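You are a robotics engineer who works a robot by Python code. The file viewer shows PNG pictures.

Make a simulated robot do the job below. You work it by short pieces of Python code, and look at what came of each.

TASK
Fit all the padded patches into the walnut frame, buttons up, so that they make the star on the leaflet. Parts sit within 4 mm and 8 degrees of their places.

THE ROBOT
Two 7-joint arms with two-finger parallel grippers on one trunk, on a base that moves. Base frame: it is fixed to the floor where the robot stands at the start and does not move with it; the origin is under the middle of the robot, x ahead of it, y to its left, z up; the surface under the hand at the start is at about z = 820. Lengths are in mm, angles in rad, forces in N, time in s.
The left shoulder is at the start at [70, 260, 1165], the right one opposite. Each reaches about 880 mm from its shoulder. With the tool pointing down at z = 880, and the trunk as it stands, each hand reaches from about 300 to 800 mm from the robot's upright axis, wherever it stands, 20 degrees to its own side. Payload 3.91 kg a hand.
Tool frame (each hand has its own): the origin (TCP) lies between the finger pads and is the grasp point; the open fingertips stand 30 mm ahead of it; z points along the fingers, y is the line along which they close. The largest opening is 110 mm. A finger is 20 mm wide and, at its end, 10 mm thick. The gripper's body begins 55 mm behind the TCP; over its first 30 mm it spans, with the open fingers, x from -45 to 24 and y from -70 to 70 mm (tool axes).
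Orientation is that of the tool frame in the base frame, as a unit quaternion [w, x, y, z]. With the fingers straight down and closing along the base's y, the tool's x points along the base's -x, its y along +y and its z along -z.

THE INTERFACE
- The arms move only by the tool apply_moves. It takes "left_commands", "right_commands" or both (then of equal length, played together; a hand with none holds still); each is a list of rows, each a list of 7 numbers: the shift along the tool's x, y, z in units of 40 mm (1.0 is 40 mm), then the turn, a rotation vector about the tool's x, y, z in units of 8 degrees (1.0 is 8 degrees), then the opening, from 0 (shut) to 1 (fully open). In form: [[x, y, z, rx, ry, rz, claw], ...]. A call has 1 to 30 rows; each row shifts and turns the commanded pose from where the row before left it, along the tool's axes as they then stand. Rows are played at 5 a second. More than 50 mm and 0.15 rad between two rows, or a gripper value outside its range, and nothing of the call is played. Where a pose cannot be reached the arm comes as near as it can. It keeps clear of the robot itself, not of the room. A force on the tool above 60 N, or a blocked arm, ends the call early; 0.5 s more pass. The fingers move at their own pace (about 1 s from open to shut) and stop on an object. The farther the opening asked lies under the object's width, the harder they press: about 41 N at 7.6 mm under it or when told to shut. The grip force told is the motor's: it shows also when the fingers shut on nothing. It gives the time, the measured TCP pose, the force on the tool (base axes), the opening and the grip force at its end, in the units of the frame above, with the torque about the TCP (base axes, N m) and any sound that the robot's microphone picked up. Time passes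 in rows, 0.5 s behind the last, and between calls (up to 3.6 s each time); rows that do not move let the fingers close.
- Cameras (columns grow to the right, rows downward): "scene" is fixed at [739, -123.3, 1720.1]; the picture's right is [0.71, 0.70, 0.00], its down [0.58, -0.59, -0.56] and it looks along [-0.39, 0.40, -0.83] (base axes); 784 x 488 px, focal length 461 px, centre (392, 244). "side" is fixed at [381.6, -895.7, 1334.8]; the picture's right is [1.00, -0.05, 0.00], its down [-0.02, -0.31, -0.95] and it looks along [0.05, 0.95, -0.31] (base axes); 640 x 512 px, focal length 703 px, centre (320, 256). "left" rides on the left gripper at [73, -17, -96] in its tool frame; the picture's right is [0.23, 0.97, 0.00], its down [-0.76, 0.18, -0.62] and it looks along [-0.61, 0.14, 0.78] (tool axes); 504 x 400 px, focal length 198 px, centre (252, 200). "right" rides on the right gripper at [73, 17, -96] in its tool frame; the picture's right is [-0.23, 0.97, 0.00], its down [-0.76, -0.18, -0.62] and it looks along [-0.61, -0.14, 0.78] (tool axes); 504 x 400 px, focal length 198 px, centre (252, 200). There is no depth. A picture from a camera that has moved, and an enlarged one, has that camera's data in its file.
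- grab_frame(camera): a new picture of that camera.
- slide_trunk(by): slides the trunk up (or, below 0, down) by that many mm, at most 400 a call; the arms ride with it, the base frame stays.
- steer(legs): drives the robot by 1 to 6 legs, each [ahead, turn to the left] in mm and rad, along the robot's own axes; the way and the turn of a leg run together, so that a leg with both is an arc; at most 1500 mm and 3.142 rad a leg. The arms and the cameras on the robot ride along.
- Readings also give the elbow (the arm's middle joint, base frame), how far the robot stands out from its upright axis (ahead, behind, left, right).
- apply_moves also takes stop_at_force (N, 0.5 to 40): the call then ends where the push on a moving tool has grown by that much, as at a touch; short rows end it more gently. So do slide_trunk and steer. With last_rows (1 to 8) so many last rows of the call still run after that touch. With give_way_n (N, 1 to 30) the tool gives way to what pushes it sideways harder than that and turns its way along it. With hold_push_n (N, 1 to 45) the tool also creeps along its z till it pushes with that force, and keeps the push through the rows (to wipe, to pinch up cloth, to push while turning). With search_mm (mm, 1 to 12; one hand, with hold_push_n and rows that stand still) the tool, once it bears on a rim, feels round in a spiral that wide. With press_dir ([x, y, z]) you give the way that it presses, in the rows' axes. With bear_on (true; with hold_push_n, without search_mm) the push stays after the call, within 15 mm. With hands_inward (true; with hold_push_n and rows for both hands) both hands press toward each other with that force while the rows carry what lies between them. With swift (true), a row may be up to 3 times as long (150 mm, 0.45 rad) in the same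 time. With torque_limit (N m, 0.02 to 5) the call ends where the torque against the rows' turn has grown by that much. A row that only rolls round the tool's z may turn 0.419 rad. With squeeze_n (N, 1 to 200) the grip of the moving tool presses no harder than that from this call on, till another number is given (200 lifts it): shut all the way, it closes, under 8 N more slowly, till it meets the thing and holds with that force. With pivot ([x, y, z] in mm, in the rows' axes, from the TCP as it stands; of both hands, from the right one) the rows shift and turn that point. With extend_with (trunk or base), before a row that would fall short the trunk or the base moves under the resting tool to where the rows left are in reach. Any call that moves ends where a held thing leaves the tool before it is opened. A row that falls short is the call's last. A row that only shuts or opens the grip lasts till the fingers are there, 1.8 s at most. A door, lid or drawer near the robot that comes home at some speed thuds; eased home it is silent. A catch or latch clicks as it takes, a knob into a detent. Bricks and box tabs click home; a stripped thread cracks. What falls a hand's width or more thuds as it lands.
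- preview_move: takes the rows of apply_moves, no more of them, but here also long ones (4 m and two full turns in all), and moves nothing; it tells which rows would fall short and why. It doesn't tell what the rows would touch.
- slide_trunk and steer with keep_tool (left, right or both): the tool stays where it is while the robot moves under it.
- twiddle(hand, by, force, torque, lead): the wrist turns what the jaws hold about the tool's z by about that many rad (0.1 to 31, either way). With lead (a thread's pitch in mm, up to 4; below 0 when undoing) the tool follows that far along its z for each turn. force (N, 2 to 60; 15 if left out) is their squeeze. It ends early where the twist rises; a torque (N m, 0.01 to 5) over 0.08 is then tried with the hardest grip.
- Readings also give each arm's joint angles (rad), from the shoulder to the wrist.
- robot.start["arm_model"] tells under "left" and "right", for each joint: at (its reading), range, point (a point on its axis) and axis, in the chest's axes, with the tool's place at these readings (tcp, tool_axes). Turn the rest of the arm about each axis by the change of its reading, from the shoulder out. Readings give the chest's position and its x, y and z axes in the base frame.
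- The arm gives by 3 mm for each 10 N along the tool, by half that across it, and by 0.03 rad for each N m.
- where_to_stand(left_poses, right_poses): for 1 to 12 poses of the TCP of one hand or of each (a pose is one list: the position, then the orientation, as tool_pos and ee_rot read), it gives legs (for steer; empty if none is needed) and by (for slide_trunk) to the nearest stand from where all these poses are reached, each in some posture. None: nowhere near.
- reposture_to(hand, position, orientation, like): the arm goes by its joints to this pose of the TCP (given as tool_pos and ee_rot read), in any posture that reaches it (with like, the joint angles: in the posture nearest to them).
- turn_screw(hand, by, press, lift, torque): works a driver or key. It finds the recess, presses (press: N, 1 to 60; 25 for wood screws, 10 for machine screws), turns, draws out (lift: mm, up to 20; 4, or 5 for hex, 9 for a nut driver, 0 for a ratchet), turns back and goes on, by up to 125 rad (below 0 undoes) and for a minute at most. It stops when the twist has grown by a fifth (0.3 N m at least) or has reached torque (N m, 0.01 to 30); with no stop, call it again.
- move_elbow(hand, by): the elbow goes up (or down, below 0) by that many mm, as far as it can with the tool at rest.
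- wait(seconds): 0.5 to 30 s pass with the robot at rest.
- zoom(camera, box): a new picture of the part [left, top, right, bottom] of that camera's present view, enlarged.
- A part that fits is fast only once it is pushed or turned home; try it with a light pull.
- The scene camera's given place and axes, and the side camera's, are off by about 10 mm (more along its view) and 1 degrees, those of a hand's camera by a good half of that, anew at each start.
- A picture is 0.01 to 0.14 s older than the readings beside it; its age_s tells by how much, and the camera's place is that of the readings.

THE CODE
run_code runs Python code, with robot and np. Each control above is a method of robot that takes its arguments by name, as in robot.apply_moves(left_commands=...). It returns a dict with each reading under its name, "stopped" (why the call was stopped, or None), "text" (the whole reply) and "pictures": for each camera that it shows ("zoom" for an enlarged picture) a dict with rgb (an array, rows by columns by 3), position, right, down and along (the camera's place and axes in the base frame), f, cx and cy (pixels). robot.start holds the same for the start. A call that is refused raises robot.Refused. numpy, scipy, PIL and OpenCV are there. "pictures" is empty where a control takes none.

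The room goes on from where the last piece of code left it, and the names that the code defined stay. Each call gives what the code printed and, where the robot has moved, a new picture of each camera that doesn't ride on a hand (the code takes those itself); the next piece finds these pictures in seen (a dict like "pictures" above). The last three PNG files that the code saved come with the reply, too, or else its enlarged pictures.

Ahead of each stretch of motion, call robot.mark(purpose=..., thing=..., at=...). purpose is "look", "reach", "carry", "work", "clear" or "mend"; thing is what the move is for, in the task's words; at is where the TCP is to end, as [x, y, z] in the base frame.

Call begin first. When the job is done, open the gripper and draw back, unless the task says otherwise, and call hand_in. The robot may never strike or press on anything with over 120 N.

Request:
begin()

```text
The code runs in /workdir/runs/start0.
time_s: 0.0
left_tool_pos: [417.1, 504.5, 1155.4]
left_ee_rot: [0.0, 0.0, 1.0, -0.001]
left_contact_force: [0.4, 0.5, 0.1]
left_torque: [-0.02, 0.0, -0.02]
left_opening: 110.2
left_gripper_force: 0.1
left_joint angles: [-0.241, 2.375, 0.267, 1.787, -1.295, 0.738, 2.107]
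left_elbow: [164.1, 516.9, 1429.3]
right_tool_pos: [456.0, 6.4, 1133.7]
right_ee_rot: [0.0, 0.0, 1.0, 0.0]
right_contact_force: [-0.4, 0.7, 0.5]
right_torque: [0.03, 0.04, -0.02]
right_opening: 110.2
right_gripper_force: 0.1
right_joint angles: [2.37, -0.028, -1.915, 1.641, -1.133, 0.771, -3.011]
right_elbow: [339.7, -216.9, 1427.3]
trunk travel left (down, up): [-675.0, 265.0]
robot x, y, heading: [1.2, 0.8, 0.005]
stands out: [504.0, 284.0, 597.0, 323.0]
chest position: [-1.2, 0.5, 1165.2]
chest axes: [[1.0, 0.0, -0.0001], [0.0, 1.0, -0.0002], [0.0001, 0.0002, 1.0]]
at 0 s; pictures: scene, side
```

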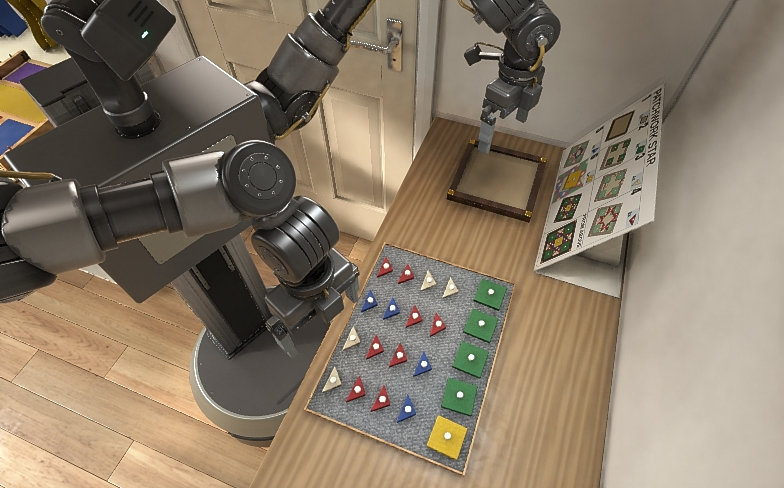

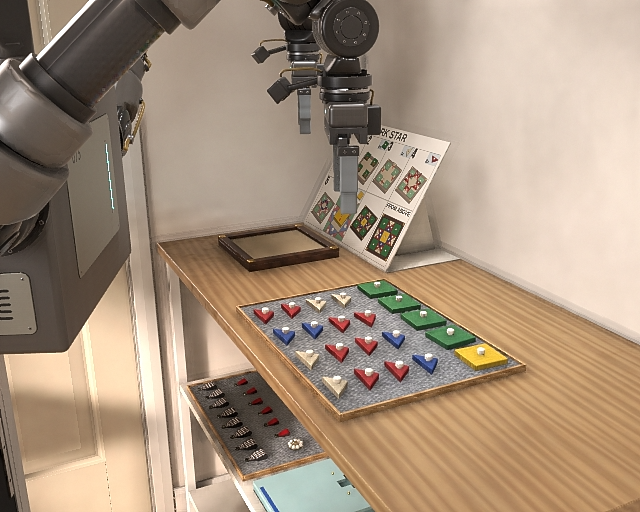

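```python
from PIL import Image
import os
print(os.getcwd())
print(robot.start.keys())
def save(p,name,scale=1):
    im=Image.fromarray(np.asarray(p['rgb']).astype(np.uint8))
    if scale!=1: im=im.resize((int(im.width*scale),int(im.height*scale)),Image.LANCZOS)
    im.save(name)
r=robot.zoom(camera='scene',box=[520,75,680,285]); z1=r['pictures']['zoom']; save(z1,'z1.png')
print({k:v for k,v in z1.items() if k!='rgb'}, z1['rgb'].shape)
r=robot.zoom(camera='side',box=[295,115,465,285]); z2=r['pictures']['zoom']; save(z2,'z2.png')
r=robot.grab_frame(camera='left'); L0=r['pictures']['left']; save(L0,'l0.png',2)
print({k:v for k,v in L0.items() if k!='rgb'})
print(r['text'])
```

```text
/workdir/runs/start0
dict_keys(['stopped', 'text', 'time_s', 'left_tool_pos', 'left_ee_rot', 'left_contact_force', 'left_torque', 'left_opening', 'left_gripper_force', 'left_joint angles', 'left_elbow', 'right_tool_pos', 'right_ee_rot', 'right_contact_force', 'right_torque', 'right_opening', 'right_gripper_force', 'right_joint angles', 'right_elbow', 'trunk travel left (down, up)', 'robot x, y, heading', 'stands out', 'chest position', 'chest axes', 'pictures', 'arm_model'])
{'position': array([ 739. , -123.3, 1720.1]), 'right': array([0.7133, 0.7008, 0.    ]), 'down': array([ 0.5792, -0.5895, -0.563 ]), 'along': array([-0.3946,  0.4016, -0.8264]), 'f': 1070.8, 'cx': -91.4, 'cy': 392.7, 'age_s': 0.11} (488, 784, 3)
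{'position': array([ 344.6,  486.3, 1248.8]), 'right': array([-2.268e-01,  9.739e-01,  3.000e-04]), 'down': array([0.7613, 0.1771, 0.6238]), 'along': array([ 0.6075,  0.1417, -0.7816]), 'f': 197.9, 'cx': 252.0, 'cy': 200.0, 'age_s': 0.044}
taken
at 0 s; pictures: z1.png, z2.png, l0.png
```

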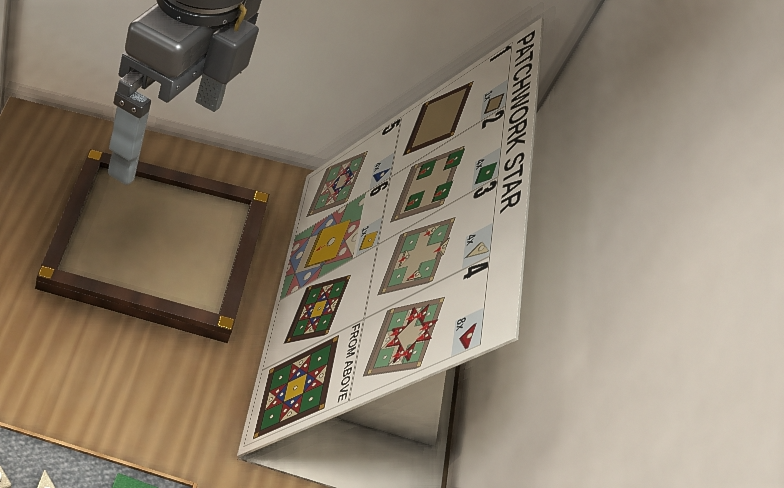

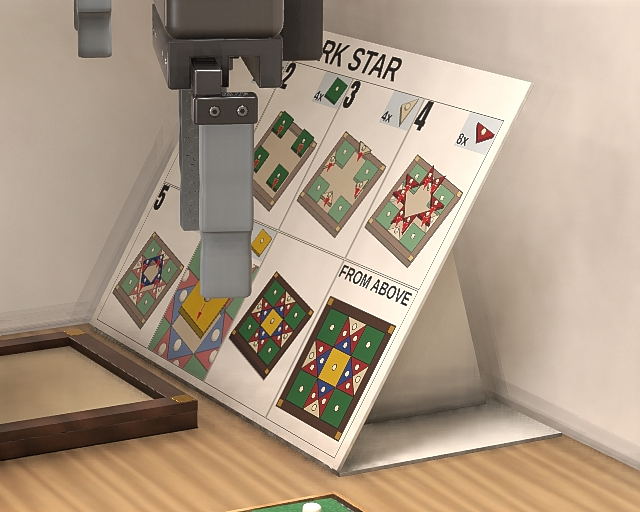

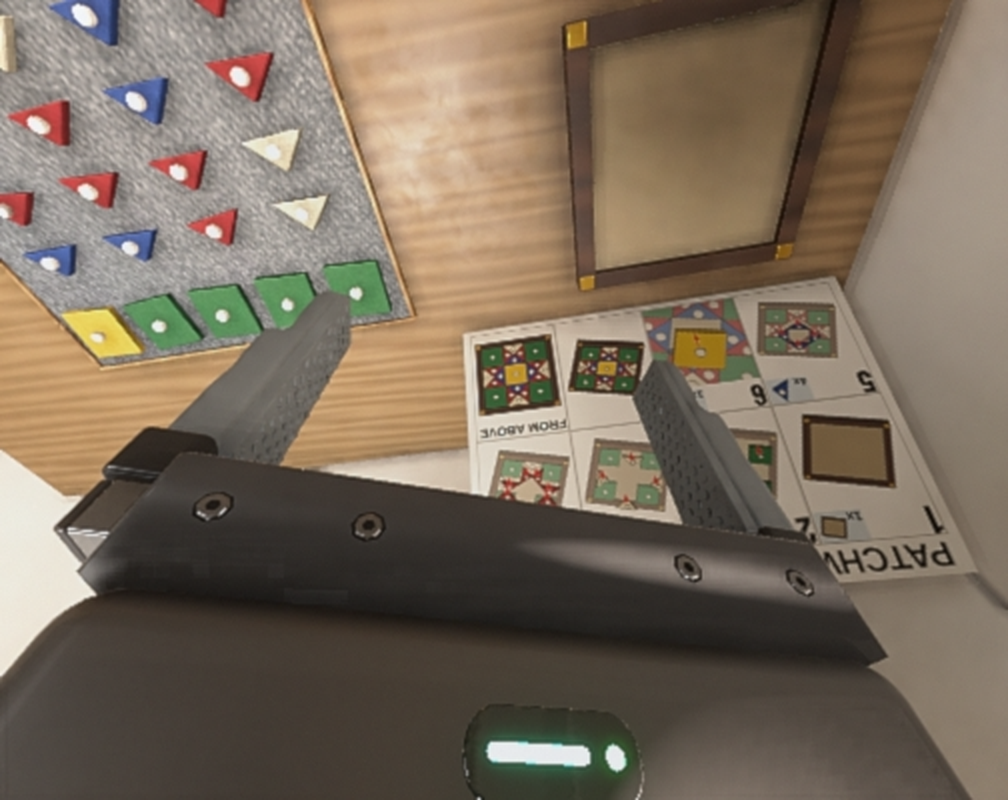

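```python
r=robot.zoom(camera='left',box=[228,156,292,212]); zl=r['pictures']['zoom']; save(zl,'z1.png',2)
print({k:v for k,v in zl.items() if k!='rgb'}, zl['rgb'].shape)
r=robot.zoom(camera='side',box=[355,195,420,270]); z2=r['pictures']['zoom']; save(z2,'z2.png',2)
r=robot.zoom(camera='left',box=[228,130,480,300]); z3=r['pictures']['zoom']; save(z3,'z3.png',2)
```

```text
{'position': array([ 344.6,  486.3, 1248.8]), 'right': array([-2.268e-01,  9.739e-01,  3.000e-04]), 'down': array([0.7613, 0.1771, 0.6238]), 'along': array([ 0.6075,  0.1417, -0.7816]), 'f': 1413.8, 'cx': 194.9, 'cy': 314.3, 'age_s': 0.044} (400, 504, 3)
at 0 s; pictures: z1.png, z2.png, z3.png
```

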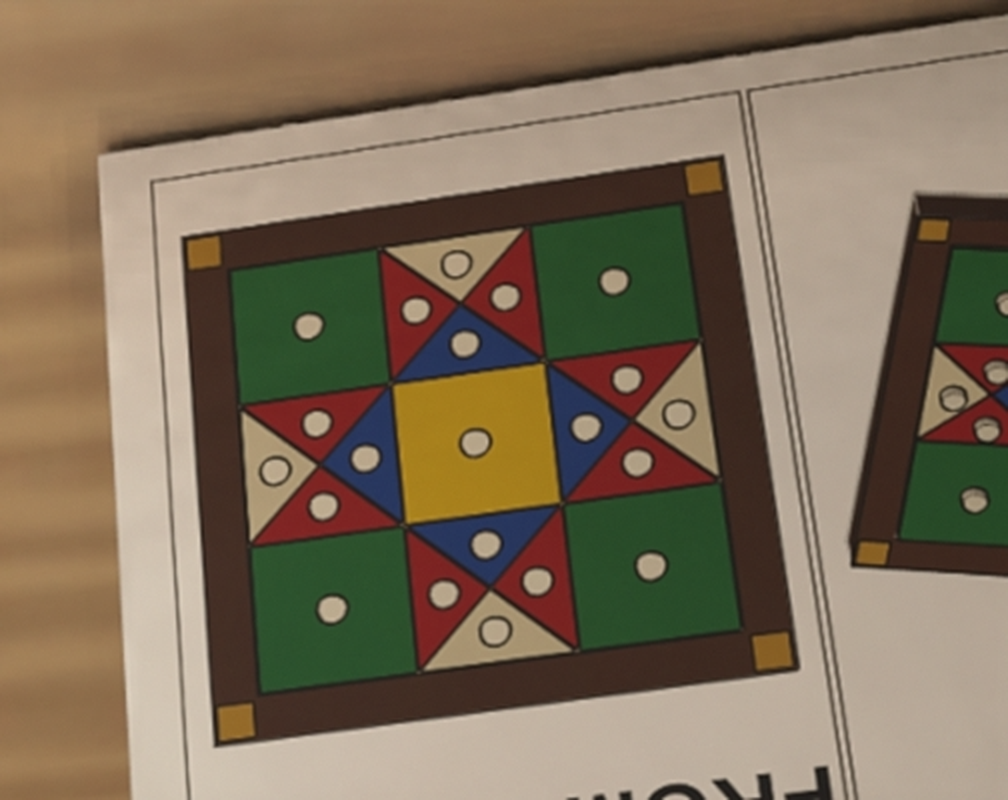

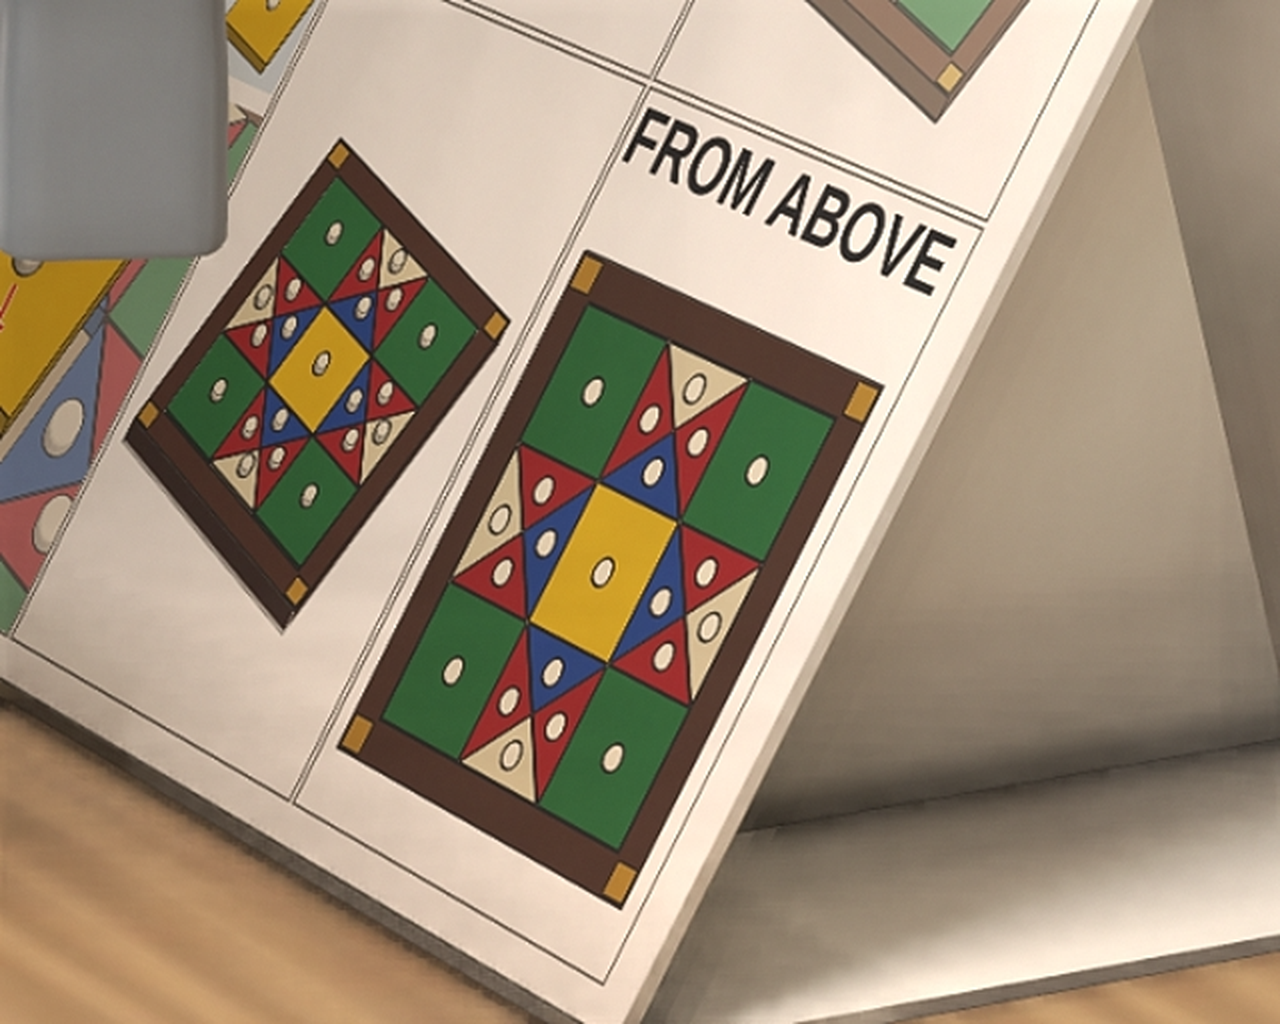

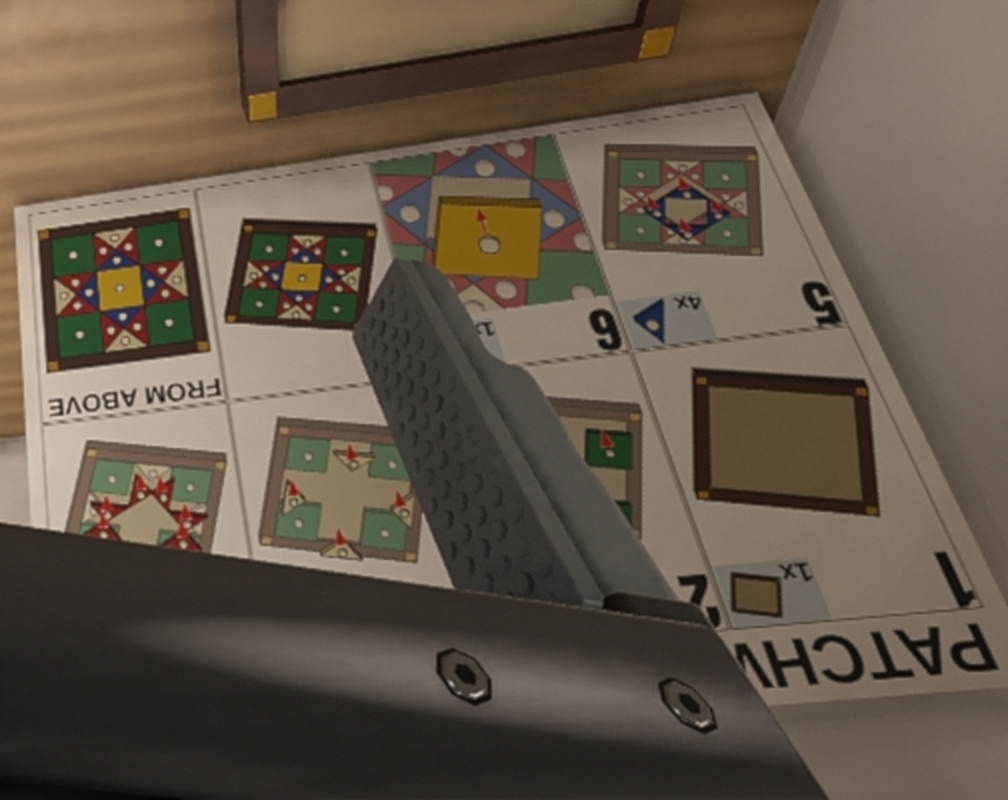

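```python
Z={}
def zoom(cam,box,name=None,scale=1):
    r=robot.zoom(camera=cam,box=box); p=r['pictures']['zoom']
    if name: save(p,name+'.png',scale); Z[name]=p
    return p
zoom('scene',[295,235,525,480],'sc_tray',2)
zoom('side',[225,265,535,430],'si_tray',2)
r=robot.grab_frame(camera='right'); R0=r['pictures']['right']; save(R0,'r0.png',2)
print({k:v for k,v in R0.items() if k!='rgb'})
```

```text
{'position': array([ 383.1,   23.9, 1229.8]), 'right': array([ 2.264e-01,  9.741e-01, -2.000e-04]), 'down': array([ 0.7619, -0.1769,  0.6232]), 'along': array([ 0.607 , -0.1412, -0.7821]), 'f': 197.9, 'cx': 252.0, 'cy': 200.0, 'age_s': 0.032}
at 0 s; pictures: sc_tray.png, si_tray.png, r0.png
```

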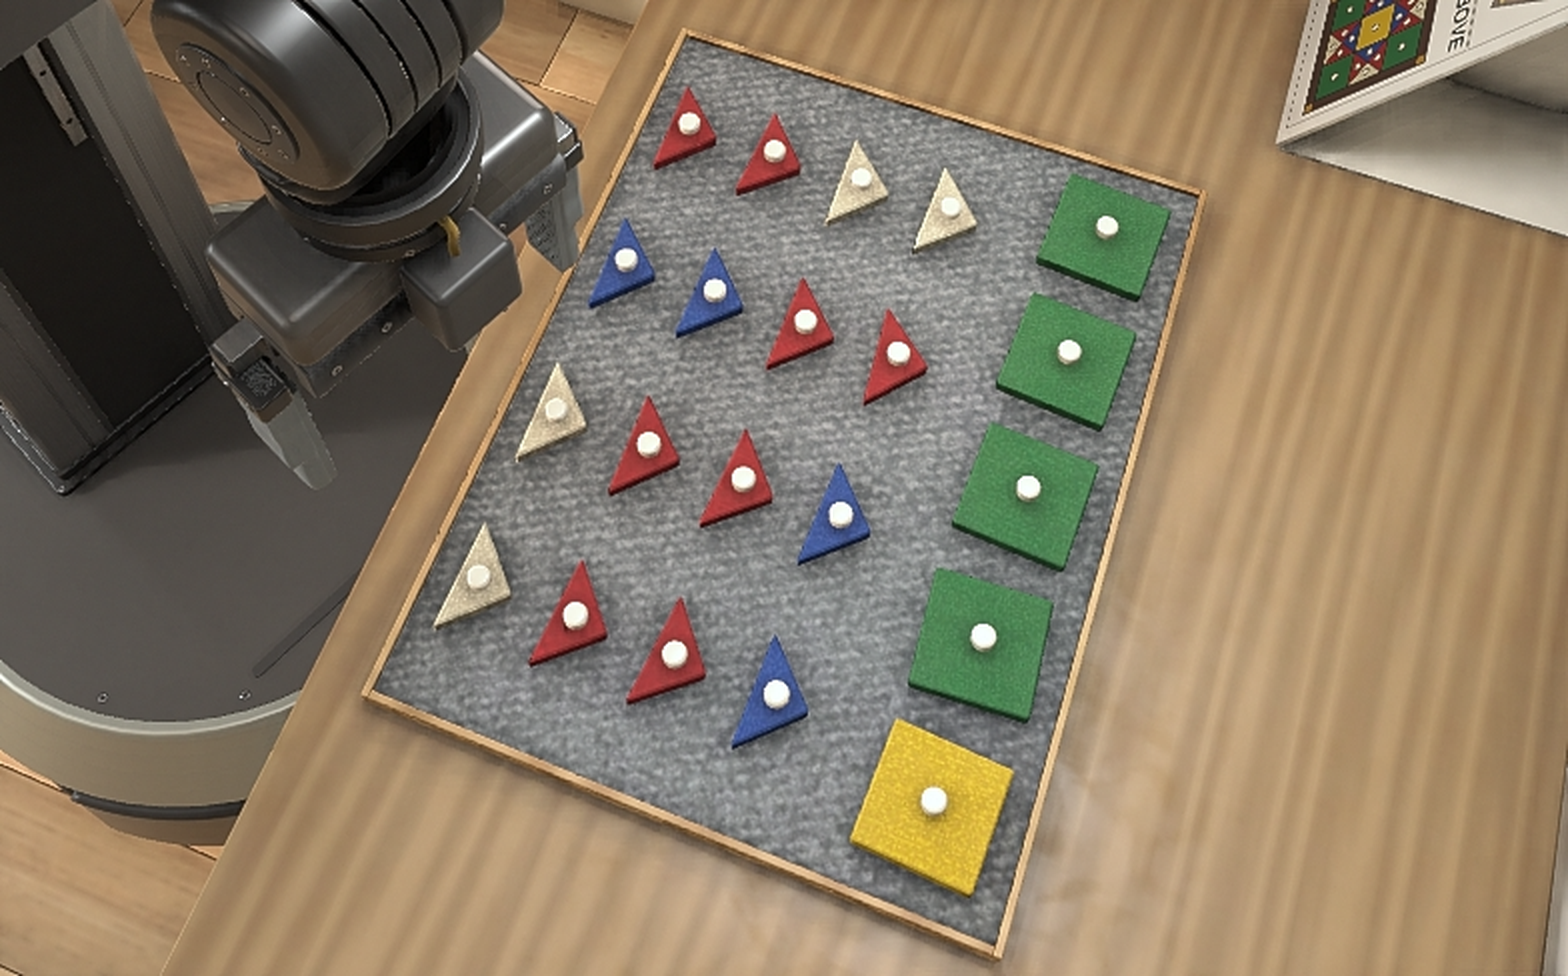

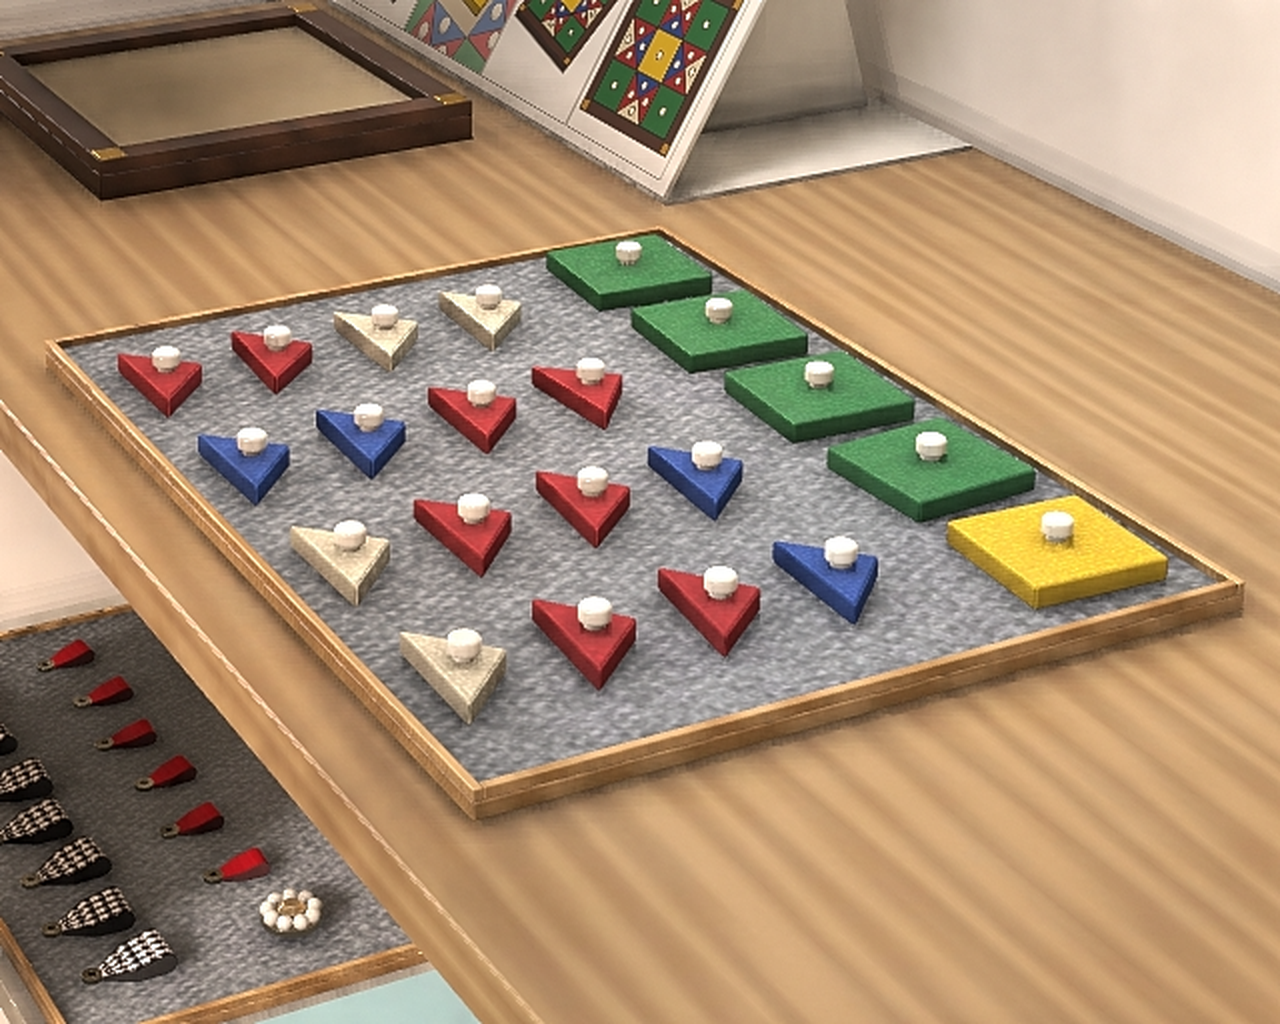

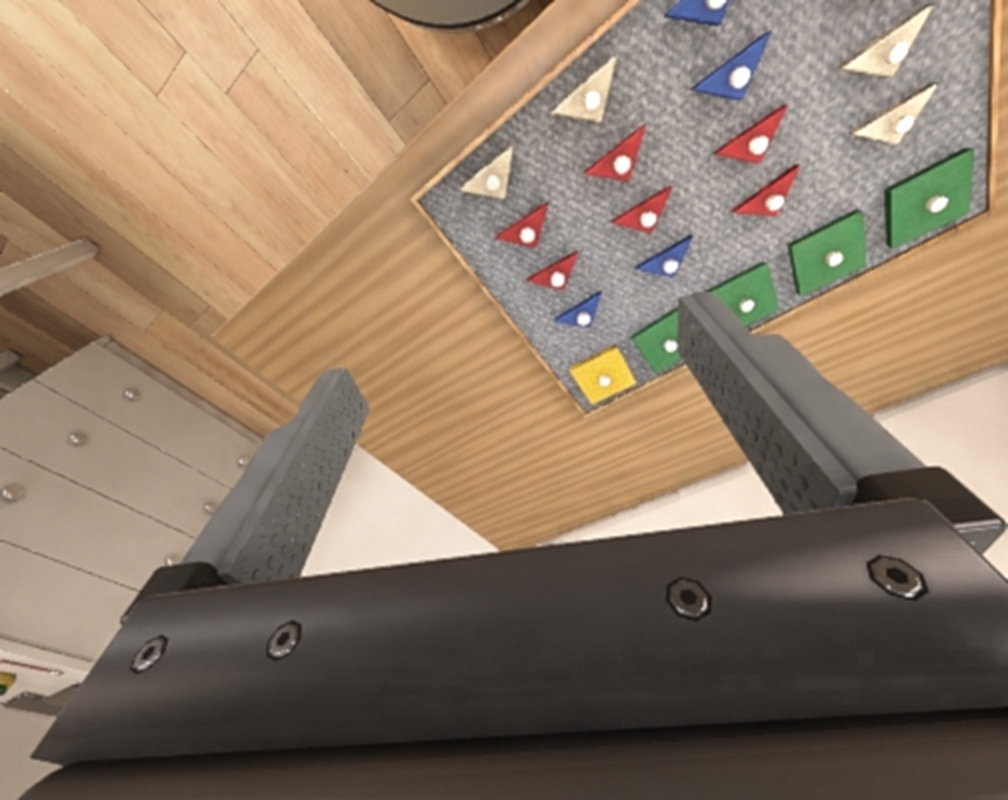

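```python
zoom('side',[315,335,420,419],'si_det',2)
zoom('side',[215,200,345,290],'si_frame',2)
zoom('scene',[432,135,562,225],'sc_frame',2)
```

```text
at 0 s; pictures: si_det.png, si_frame.png, sc_frame.png
```

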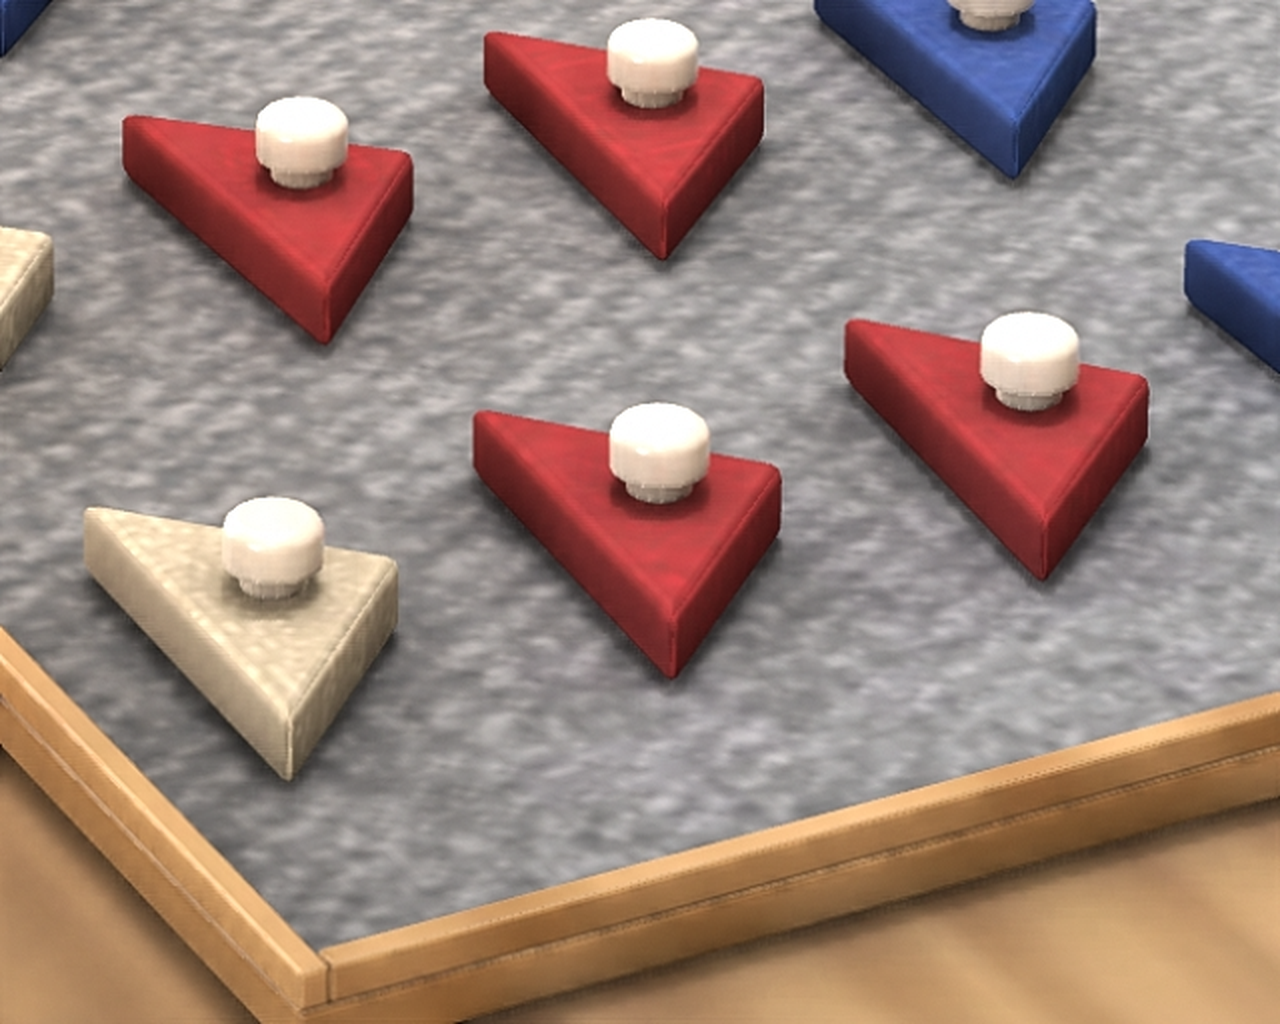

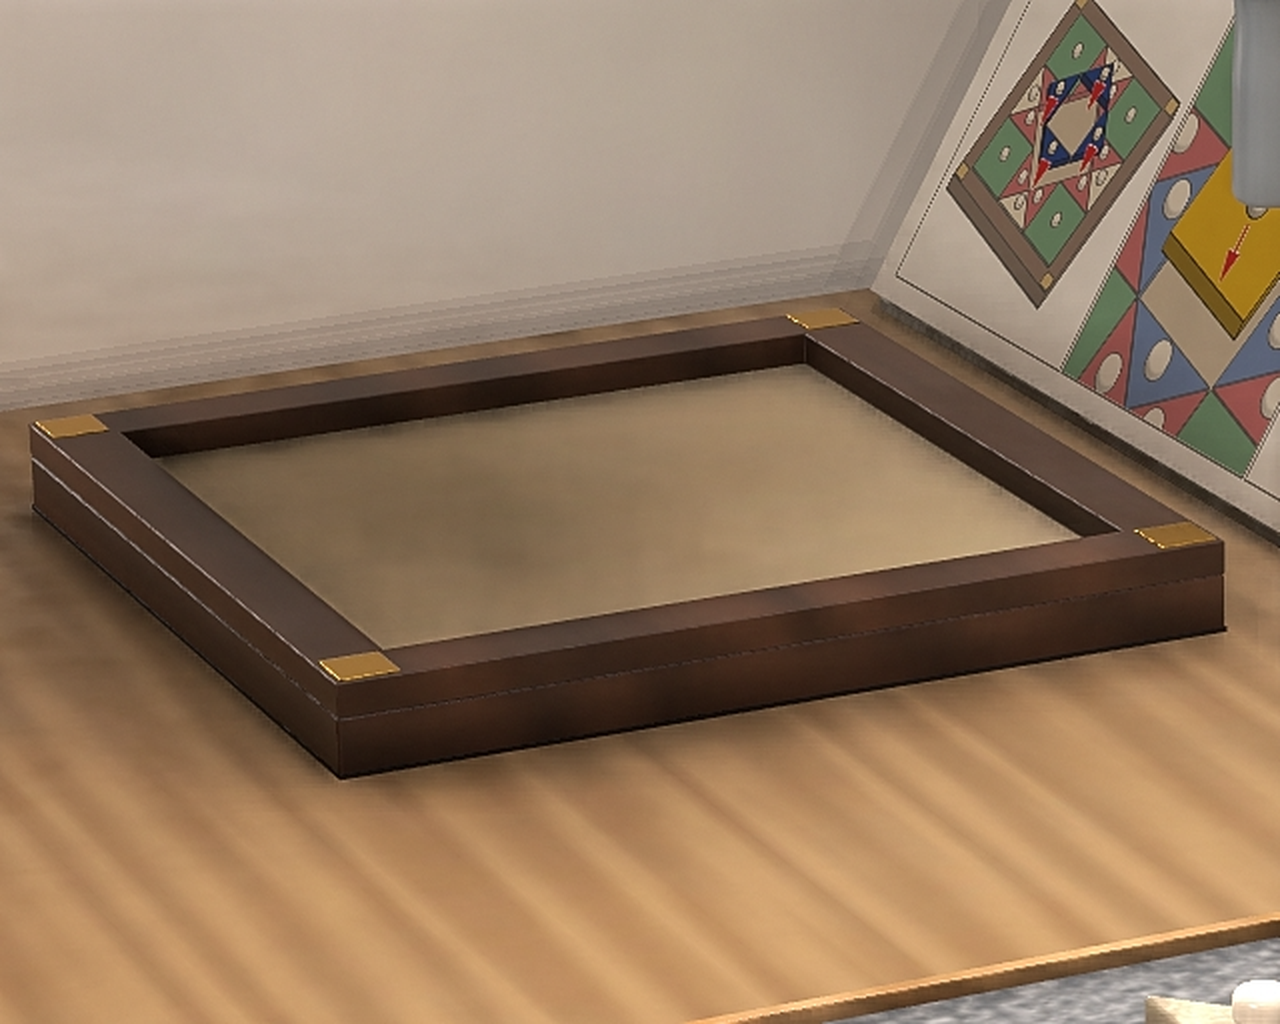

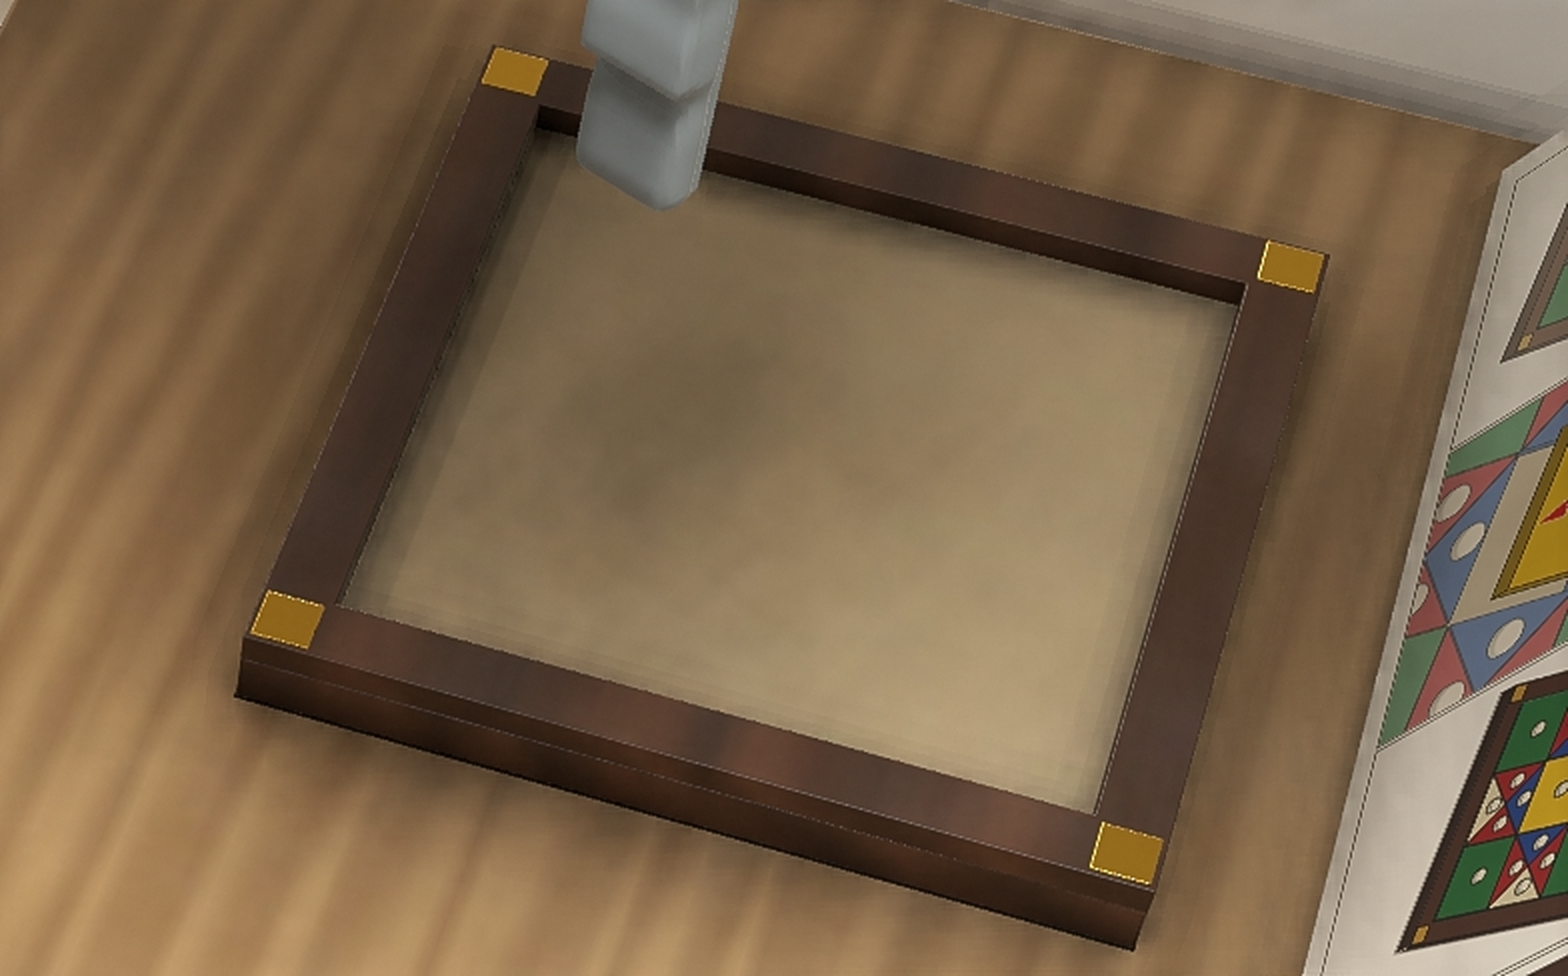

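```python
np.set_printoptions(precision=2,suppress=True,linewidth=160)
def ray(p,u,v):
    d=np.array(p['along'])+np.array(p['right'])*(u-p['cx'])/p['f']+np.array(p['down'])*(v-p['cy'])/p['f']
    return np.array(p['position'],float), d/np.linalg.norm(d)
def onz(p,u,v,z):
    o,d=ray(p,u,v); return o+d*(z-o[2])/d[2]
def proj(p,X):
    X=np.asarray(X,float)-np.array(p['position'])
    zc=X@np.array(p['along'])
    return np.stack([p['cx']+p['f']*(X@np.array(p['right']))/zc,p['cy']+p['f']*(X@np.array(p['down']))/zc],-1)
def tri(rays):
    A=np.zeros((3,3));b=np.zeros(3)
    for o,d in rays:
        M=np.eye(3)-np.outer(d,d);A+=M;b+=M@o
    X=np.linalg.solve(A,b)
    return X,[np.linalg.norm(np.cross(X-o,d)) for o,d in rays]
# frame brass squares
scf=[(515,71),(1291,267),(1126,852),(288,620)]
sif=[(71,426),(822,318),(1177,535),(360,666)]
F0=[]
for a,b in zip(scf,sif):
    X,e=tri([ray(Z['sc_frame'],a[0]/2,a[1]/2),ray(Z['si_frame'],b[0]/2,b[1]/2)]);print(X,np.array(e));F0.append(X)
names=['r1','r2','c1','c2','g1','b1','b2','r3','r4','g2','c3','r5','r6','b3','g3','c4','r7','r8','b4','g4','y1']
sct=[(689,123),(775,150),(861,177),(951,205),(1107,226),(626,259),(715,289),(806,320),(898,351),(1069,350),(556,409),(649,444),(743,478),(841,513),(1028,486),(478,576),(575,615),(674,653),(776,693),(984,635),(934,800)]
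sit=[(166,352),(277,331),(384,311),(488,291),(628,247),(252,434),(368,410),(481,387),(591,364),(719,303),(350,528),(474,501),(592,473),(707,448),(819,367),(464,637),(595,605),(720,574),(841,543),(931,438),(1057,518)]
B0={}
for n,a,b in zip(names,sct,sit):
    X,e=tri([ray(Z['sc_tray'],a[0]/2,a[1]/2),ray(Z['si_tray'],b[0]/2,b[1]/2)]);print(n,X,np.array(e));B0[n]=X
print(robot.start['arm_model'])
```

```text
[238.2  686.7  858.04] [8.74 8.74]
[416.73 758.16 863.3 ] [7.16 7.16]
[492.08 585.02 861.43] [5.89 5.89]
[313.55 512.36 856.26] [8.05 8.05]
r1 [349.02 249.2  855.6 ] [8.24 8.24]
r2 [395.96 269.41 856.51] [7.64 7.64]
c1 [442.37 288.87 857.73] [6.66 6.66]
c2 [489.29 309.09 858.76] [6.02 6.02]
g1 [557.67 355.89 861.35] [5.57 5.57]
b1 [384.85 166.53 854.38] [7.69 7.69]
b2 [431.6  186.54 855.4 ] [7.19 7.19]
r3 [478.6  206.27 856.51] [6.52 6.52]
r4 [525.46 225.4  858.36] [5.44 5.44]
g2 [588.35 285.29 861.31] [4.84 4.84]
c3 [420.59  83.53 853.14] [7.11 7.11]
r5 [468.02 103.07 854.15] [6.65 6.65]
r6 [514.67 122.47 856.12] [6.02 6.02]
b3 [561.76 142.61 856.93] [5.23 5.23]
g3 [619.04 215.09 860.11] [4.35 4.35]
c4 [456.6   -0.02 851.93] [6.49 6.49]
r7 [504.03  19.54 853.21] [6.05 6.05]
r8 [550.85  39.39 854.55] [5.29 5.29]
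b4 [598.02  58.93 856.45] [4.67 4.67]
g4 [650.09 145.   858.9 ] [3.92 3.92]
y1 [681.04  73.79 857.99] [3.48 3.48]
{'left': {'at': [-0.24068, 2.37574, 0.26686, 1.78669, -1.29556, 0.73775, 2.10679], 'range': [[-1.15192, 2.96706], [-0.40143, 2.56563], [-2.56563, 2.56563], [0.03491, 2.51327], [-1.46608, 1.46608], [-2.00713, 2.00713], [-3.00197, 3.00197]], 'point': [[69.8, 187.5, 0.1], [69.8, 259.9, 0.1], [89.3, 338.6, 79.6], [165.2, 516.2, 263.5], [390.6, 458.4, 237.7], [417.3, 503.3, 180.3], [417.3, 503.3, 125.3]], 'axis': [[0.0, -1.0, -0.0002], [0.9712, 0.0001, -0.2382], [-0.1717, -0.693, -0.7002], [0.0969, 0.6954, -0.712], [-0.3778, -0.6362, -0.6727], [-0.8598, 0.5106, 0.0], [-0.0002, -0.0002, 1.0]], 'slides': [False, False, False, False, False, False, False], 'tcp': [417.3, 503.3, -9.7], 'tool_axes': [[-1.0, 0.0, -0.0002], [0.0, 1.0, 0.0002], [0.0002, 0.0002, -1.0]]}, 'right': {'at': [2.36981, -0.02775, -1.91463, 1.64148, -1.13324, 0.77074, -3.00982], 'range': [[-1.15192, 2.96706], [-0.40143, 2.56563], [-2.56563, 2.56563], [0.03491, 2.51327], [-1.46608, 1.46608], [-2.00713, 2.00713], [-3.00197, 3.00197]], 'point': [[69.8, -188.1, 0.0], [69.8, -260.4, 0.0], [149.0, -257.3, 81.4], [340.5, -220.8, 263.3], [402.8, -0.4, 214.5], [456.4, 6.7, 158.8], [456.4, 6.7, 103.8]], 'axis': [[0.0, -1.0, -0.0002], [0.7168, 0.0002, -0.6973], [0.697, 0.0277, 0.7165], [-0.6814, 0.3368, 0.6498], [0.711, 0.094, 0.6968], [-0.1314, 0.9913, 0.0004], [0.0002, 0.0004, -1.0]], 'slides': [False, False, False, False, False, False, False], 'tcp': [456.4, 6.8, -31.2], 'tool_axes': [[-1.0, -0.0001, -0.0002], [-0.0001, 1.0, 0.0004], [0.0002, 0.0004, -1.0]]}}
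at 0 s; pictures: none, as the robot has not moved
```

```python
import cv2, time
from scipy import ndimage as ndi
from scipy.optimize import least_squares
from scipy.spatial.transform import Rotation as Rot
SIZE={'scene':(784,488),'side':(640,512),'left':(504,400),'right':(504,400)}
def mosaic(cam,box,k):
    """sharp picture of box at k times, out of tiles"""
    W,H=SIZE[cam]; tw,th=W/k,H/k
    x0,y0,x1,y1=box
    nx=int(np.ceil((x1-x0)/tw-1e-6)); ny=int(np.ceil((y1-y0)/th-1e-6))
    x0=min(x0,W-nx*tw); y0=min(y0,H-ny*th)
    rows=[];first=None
    for j in range(ny):
        row=[]
        for i in range(nx):
            p=robot.zoom(camera=cam,box=[x0+i*tw,y0+j*th,x0+(i+1)*tw,y0+(j+1)*th])['pictures']['zoom']
            if first is None: first=dict(p)
            else:
                assert abs(p['cx']+i*W-first['cx'])<0.3 and abs(p['cy']+j*H-first['cy'])<0.3,(p['cx'],p['cy'],first['cx'],first['cy'],i,j)
            row.append(p['rgb'])
        rows.append(np.concatenate(row,1))
    first['rgb']=np.concatenate(rows,0); first['cam']=cam
    return first
t=time.time()
M={}
M['scene']=mosaic('scene',[296,118,590,484],4)
M['side']=mosaic('side',[212,172,532,428],4)
M['left']=mosaic('left',[0,0,504,200],4)
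M['right']=mosaic('right',[126,0,504,300],4)
print(time.time()-t)
for k,p in M.items(): print(k,p['rgb'].shape,p['f'],p['cx'],p['cy'])
save(M['left'],'a.png');save(M['right'],'b.png');save(M['scene'],'c.png')
```

```text
25.198806047439575
scene (1464, 1568, 3) 1843.2 384.0 504.0
side (1024, 1280, 3) 2813.4 432.0 336.0
left (800, 2016, 3) 791.7 1008.0 800.0
right (1200, 1512, 3) 791.7 504.0 800.0
at 0 s; pictures: b.png, c.png
```

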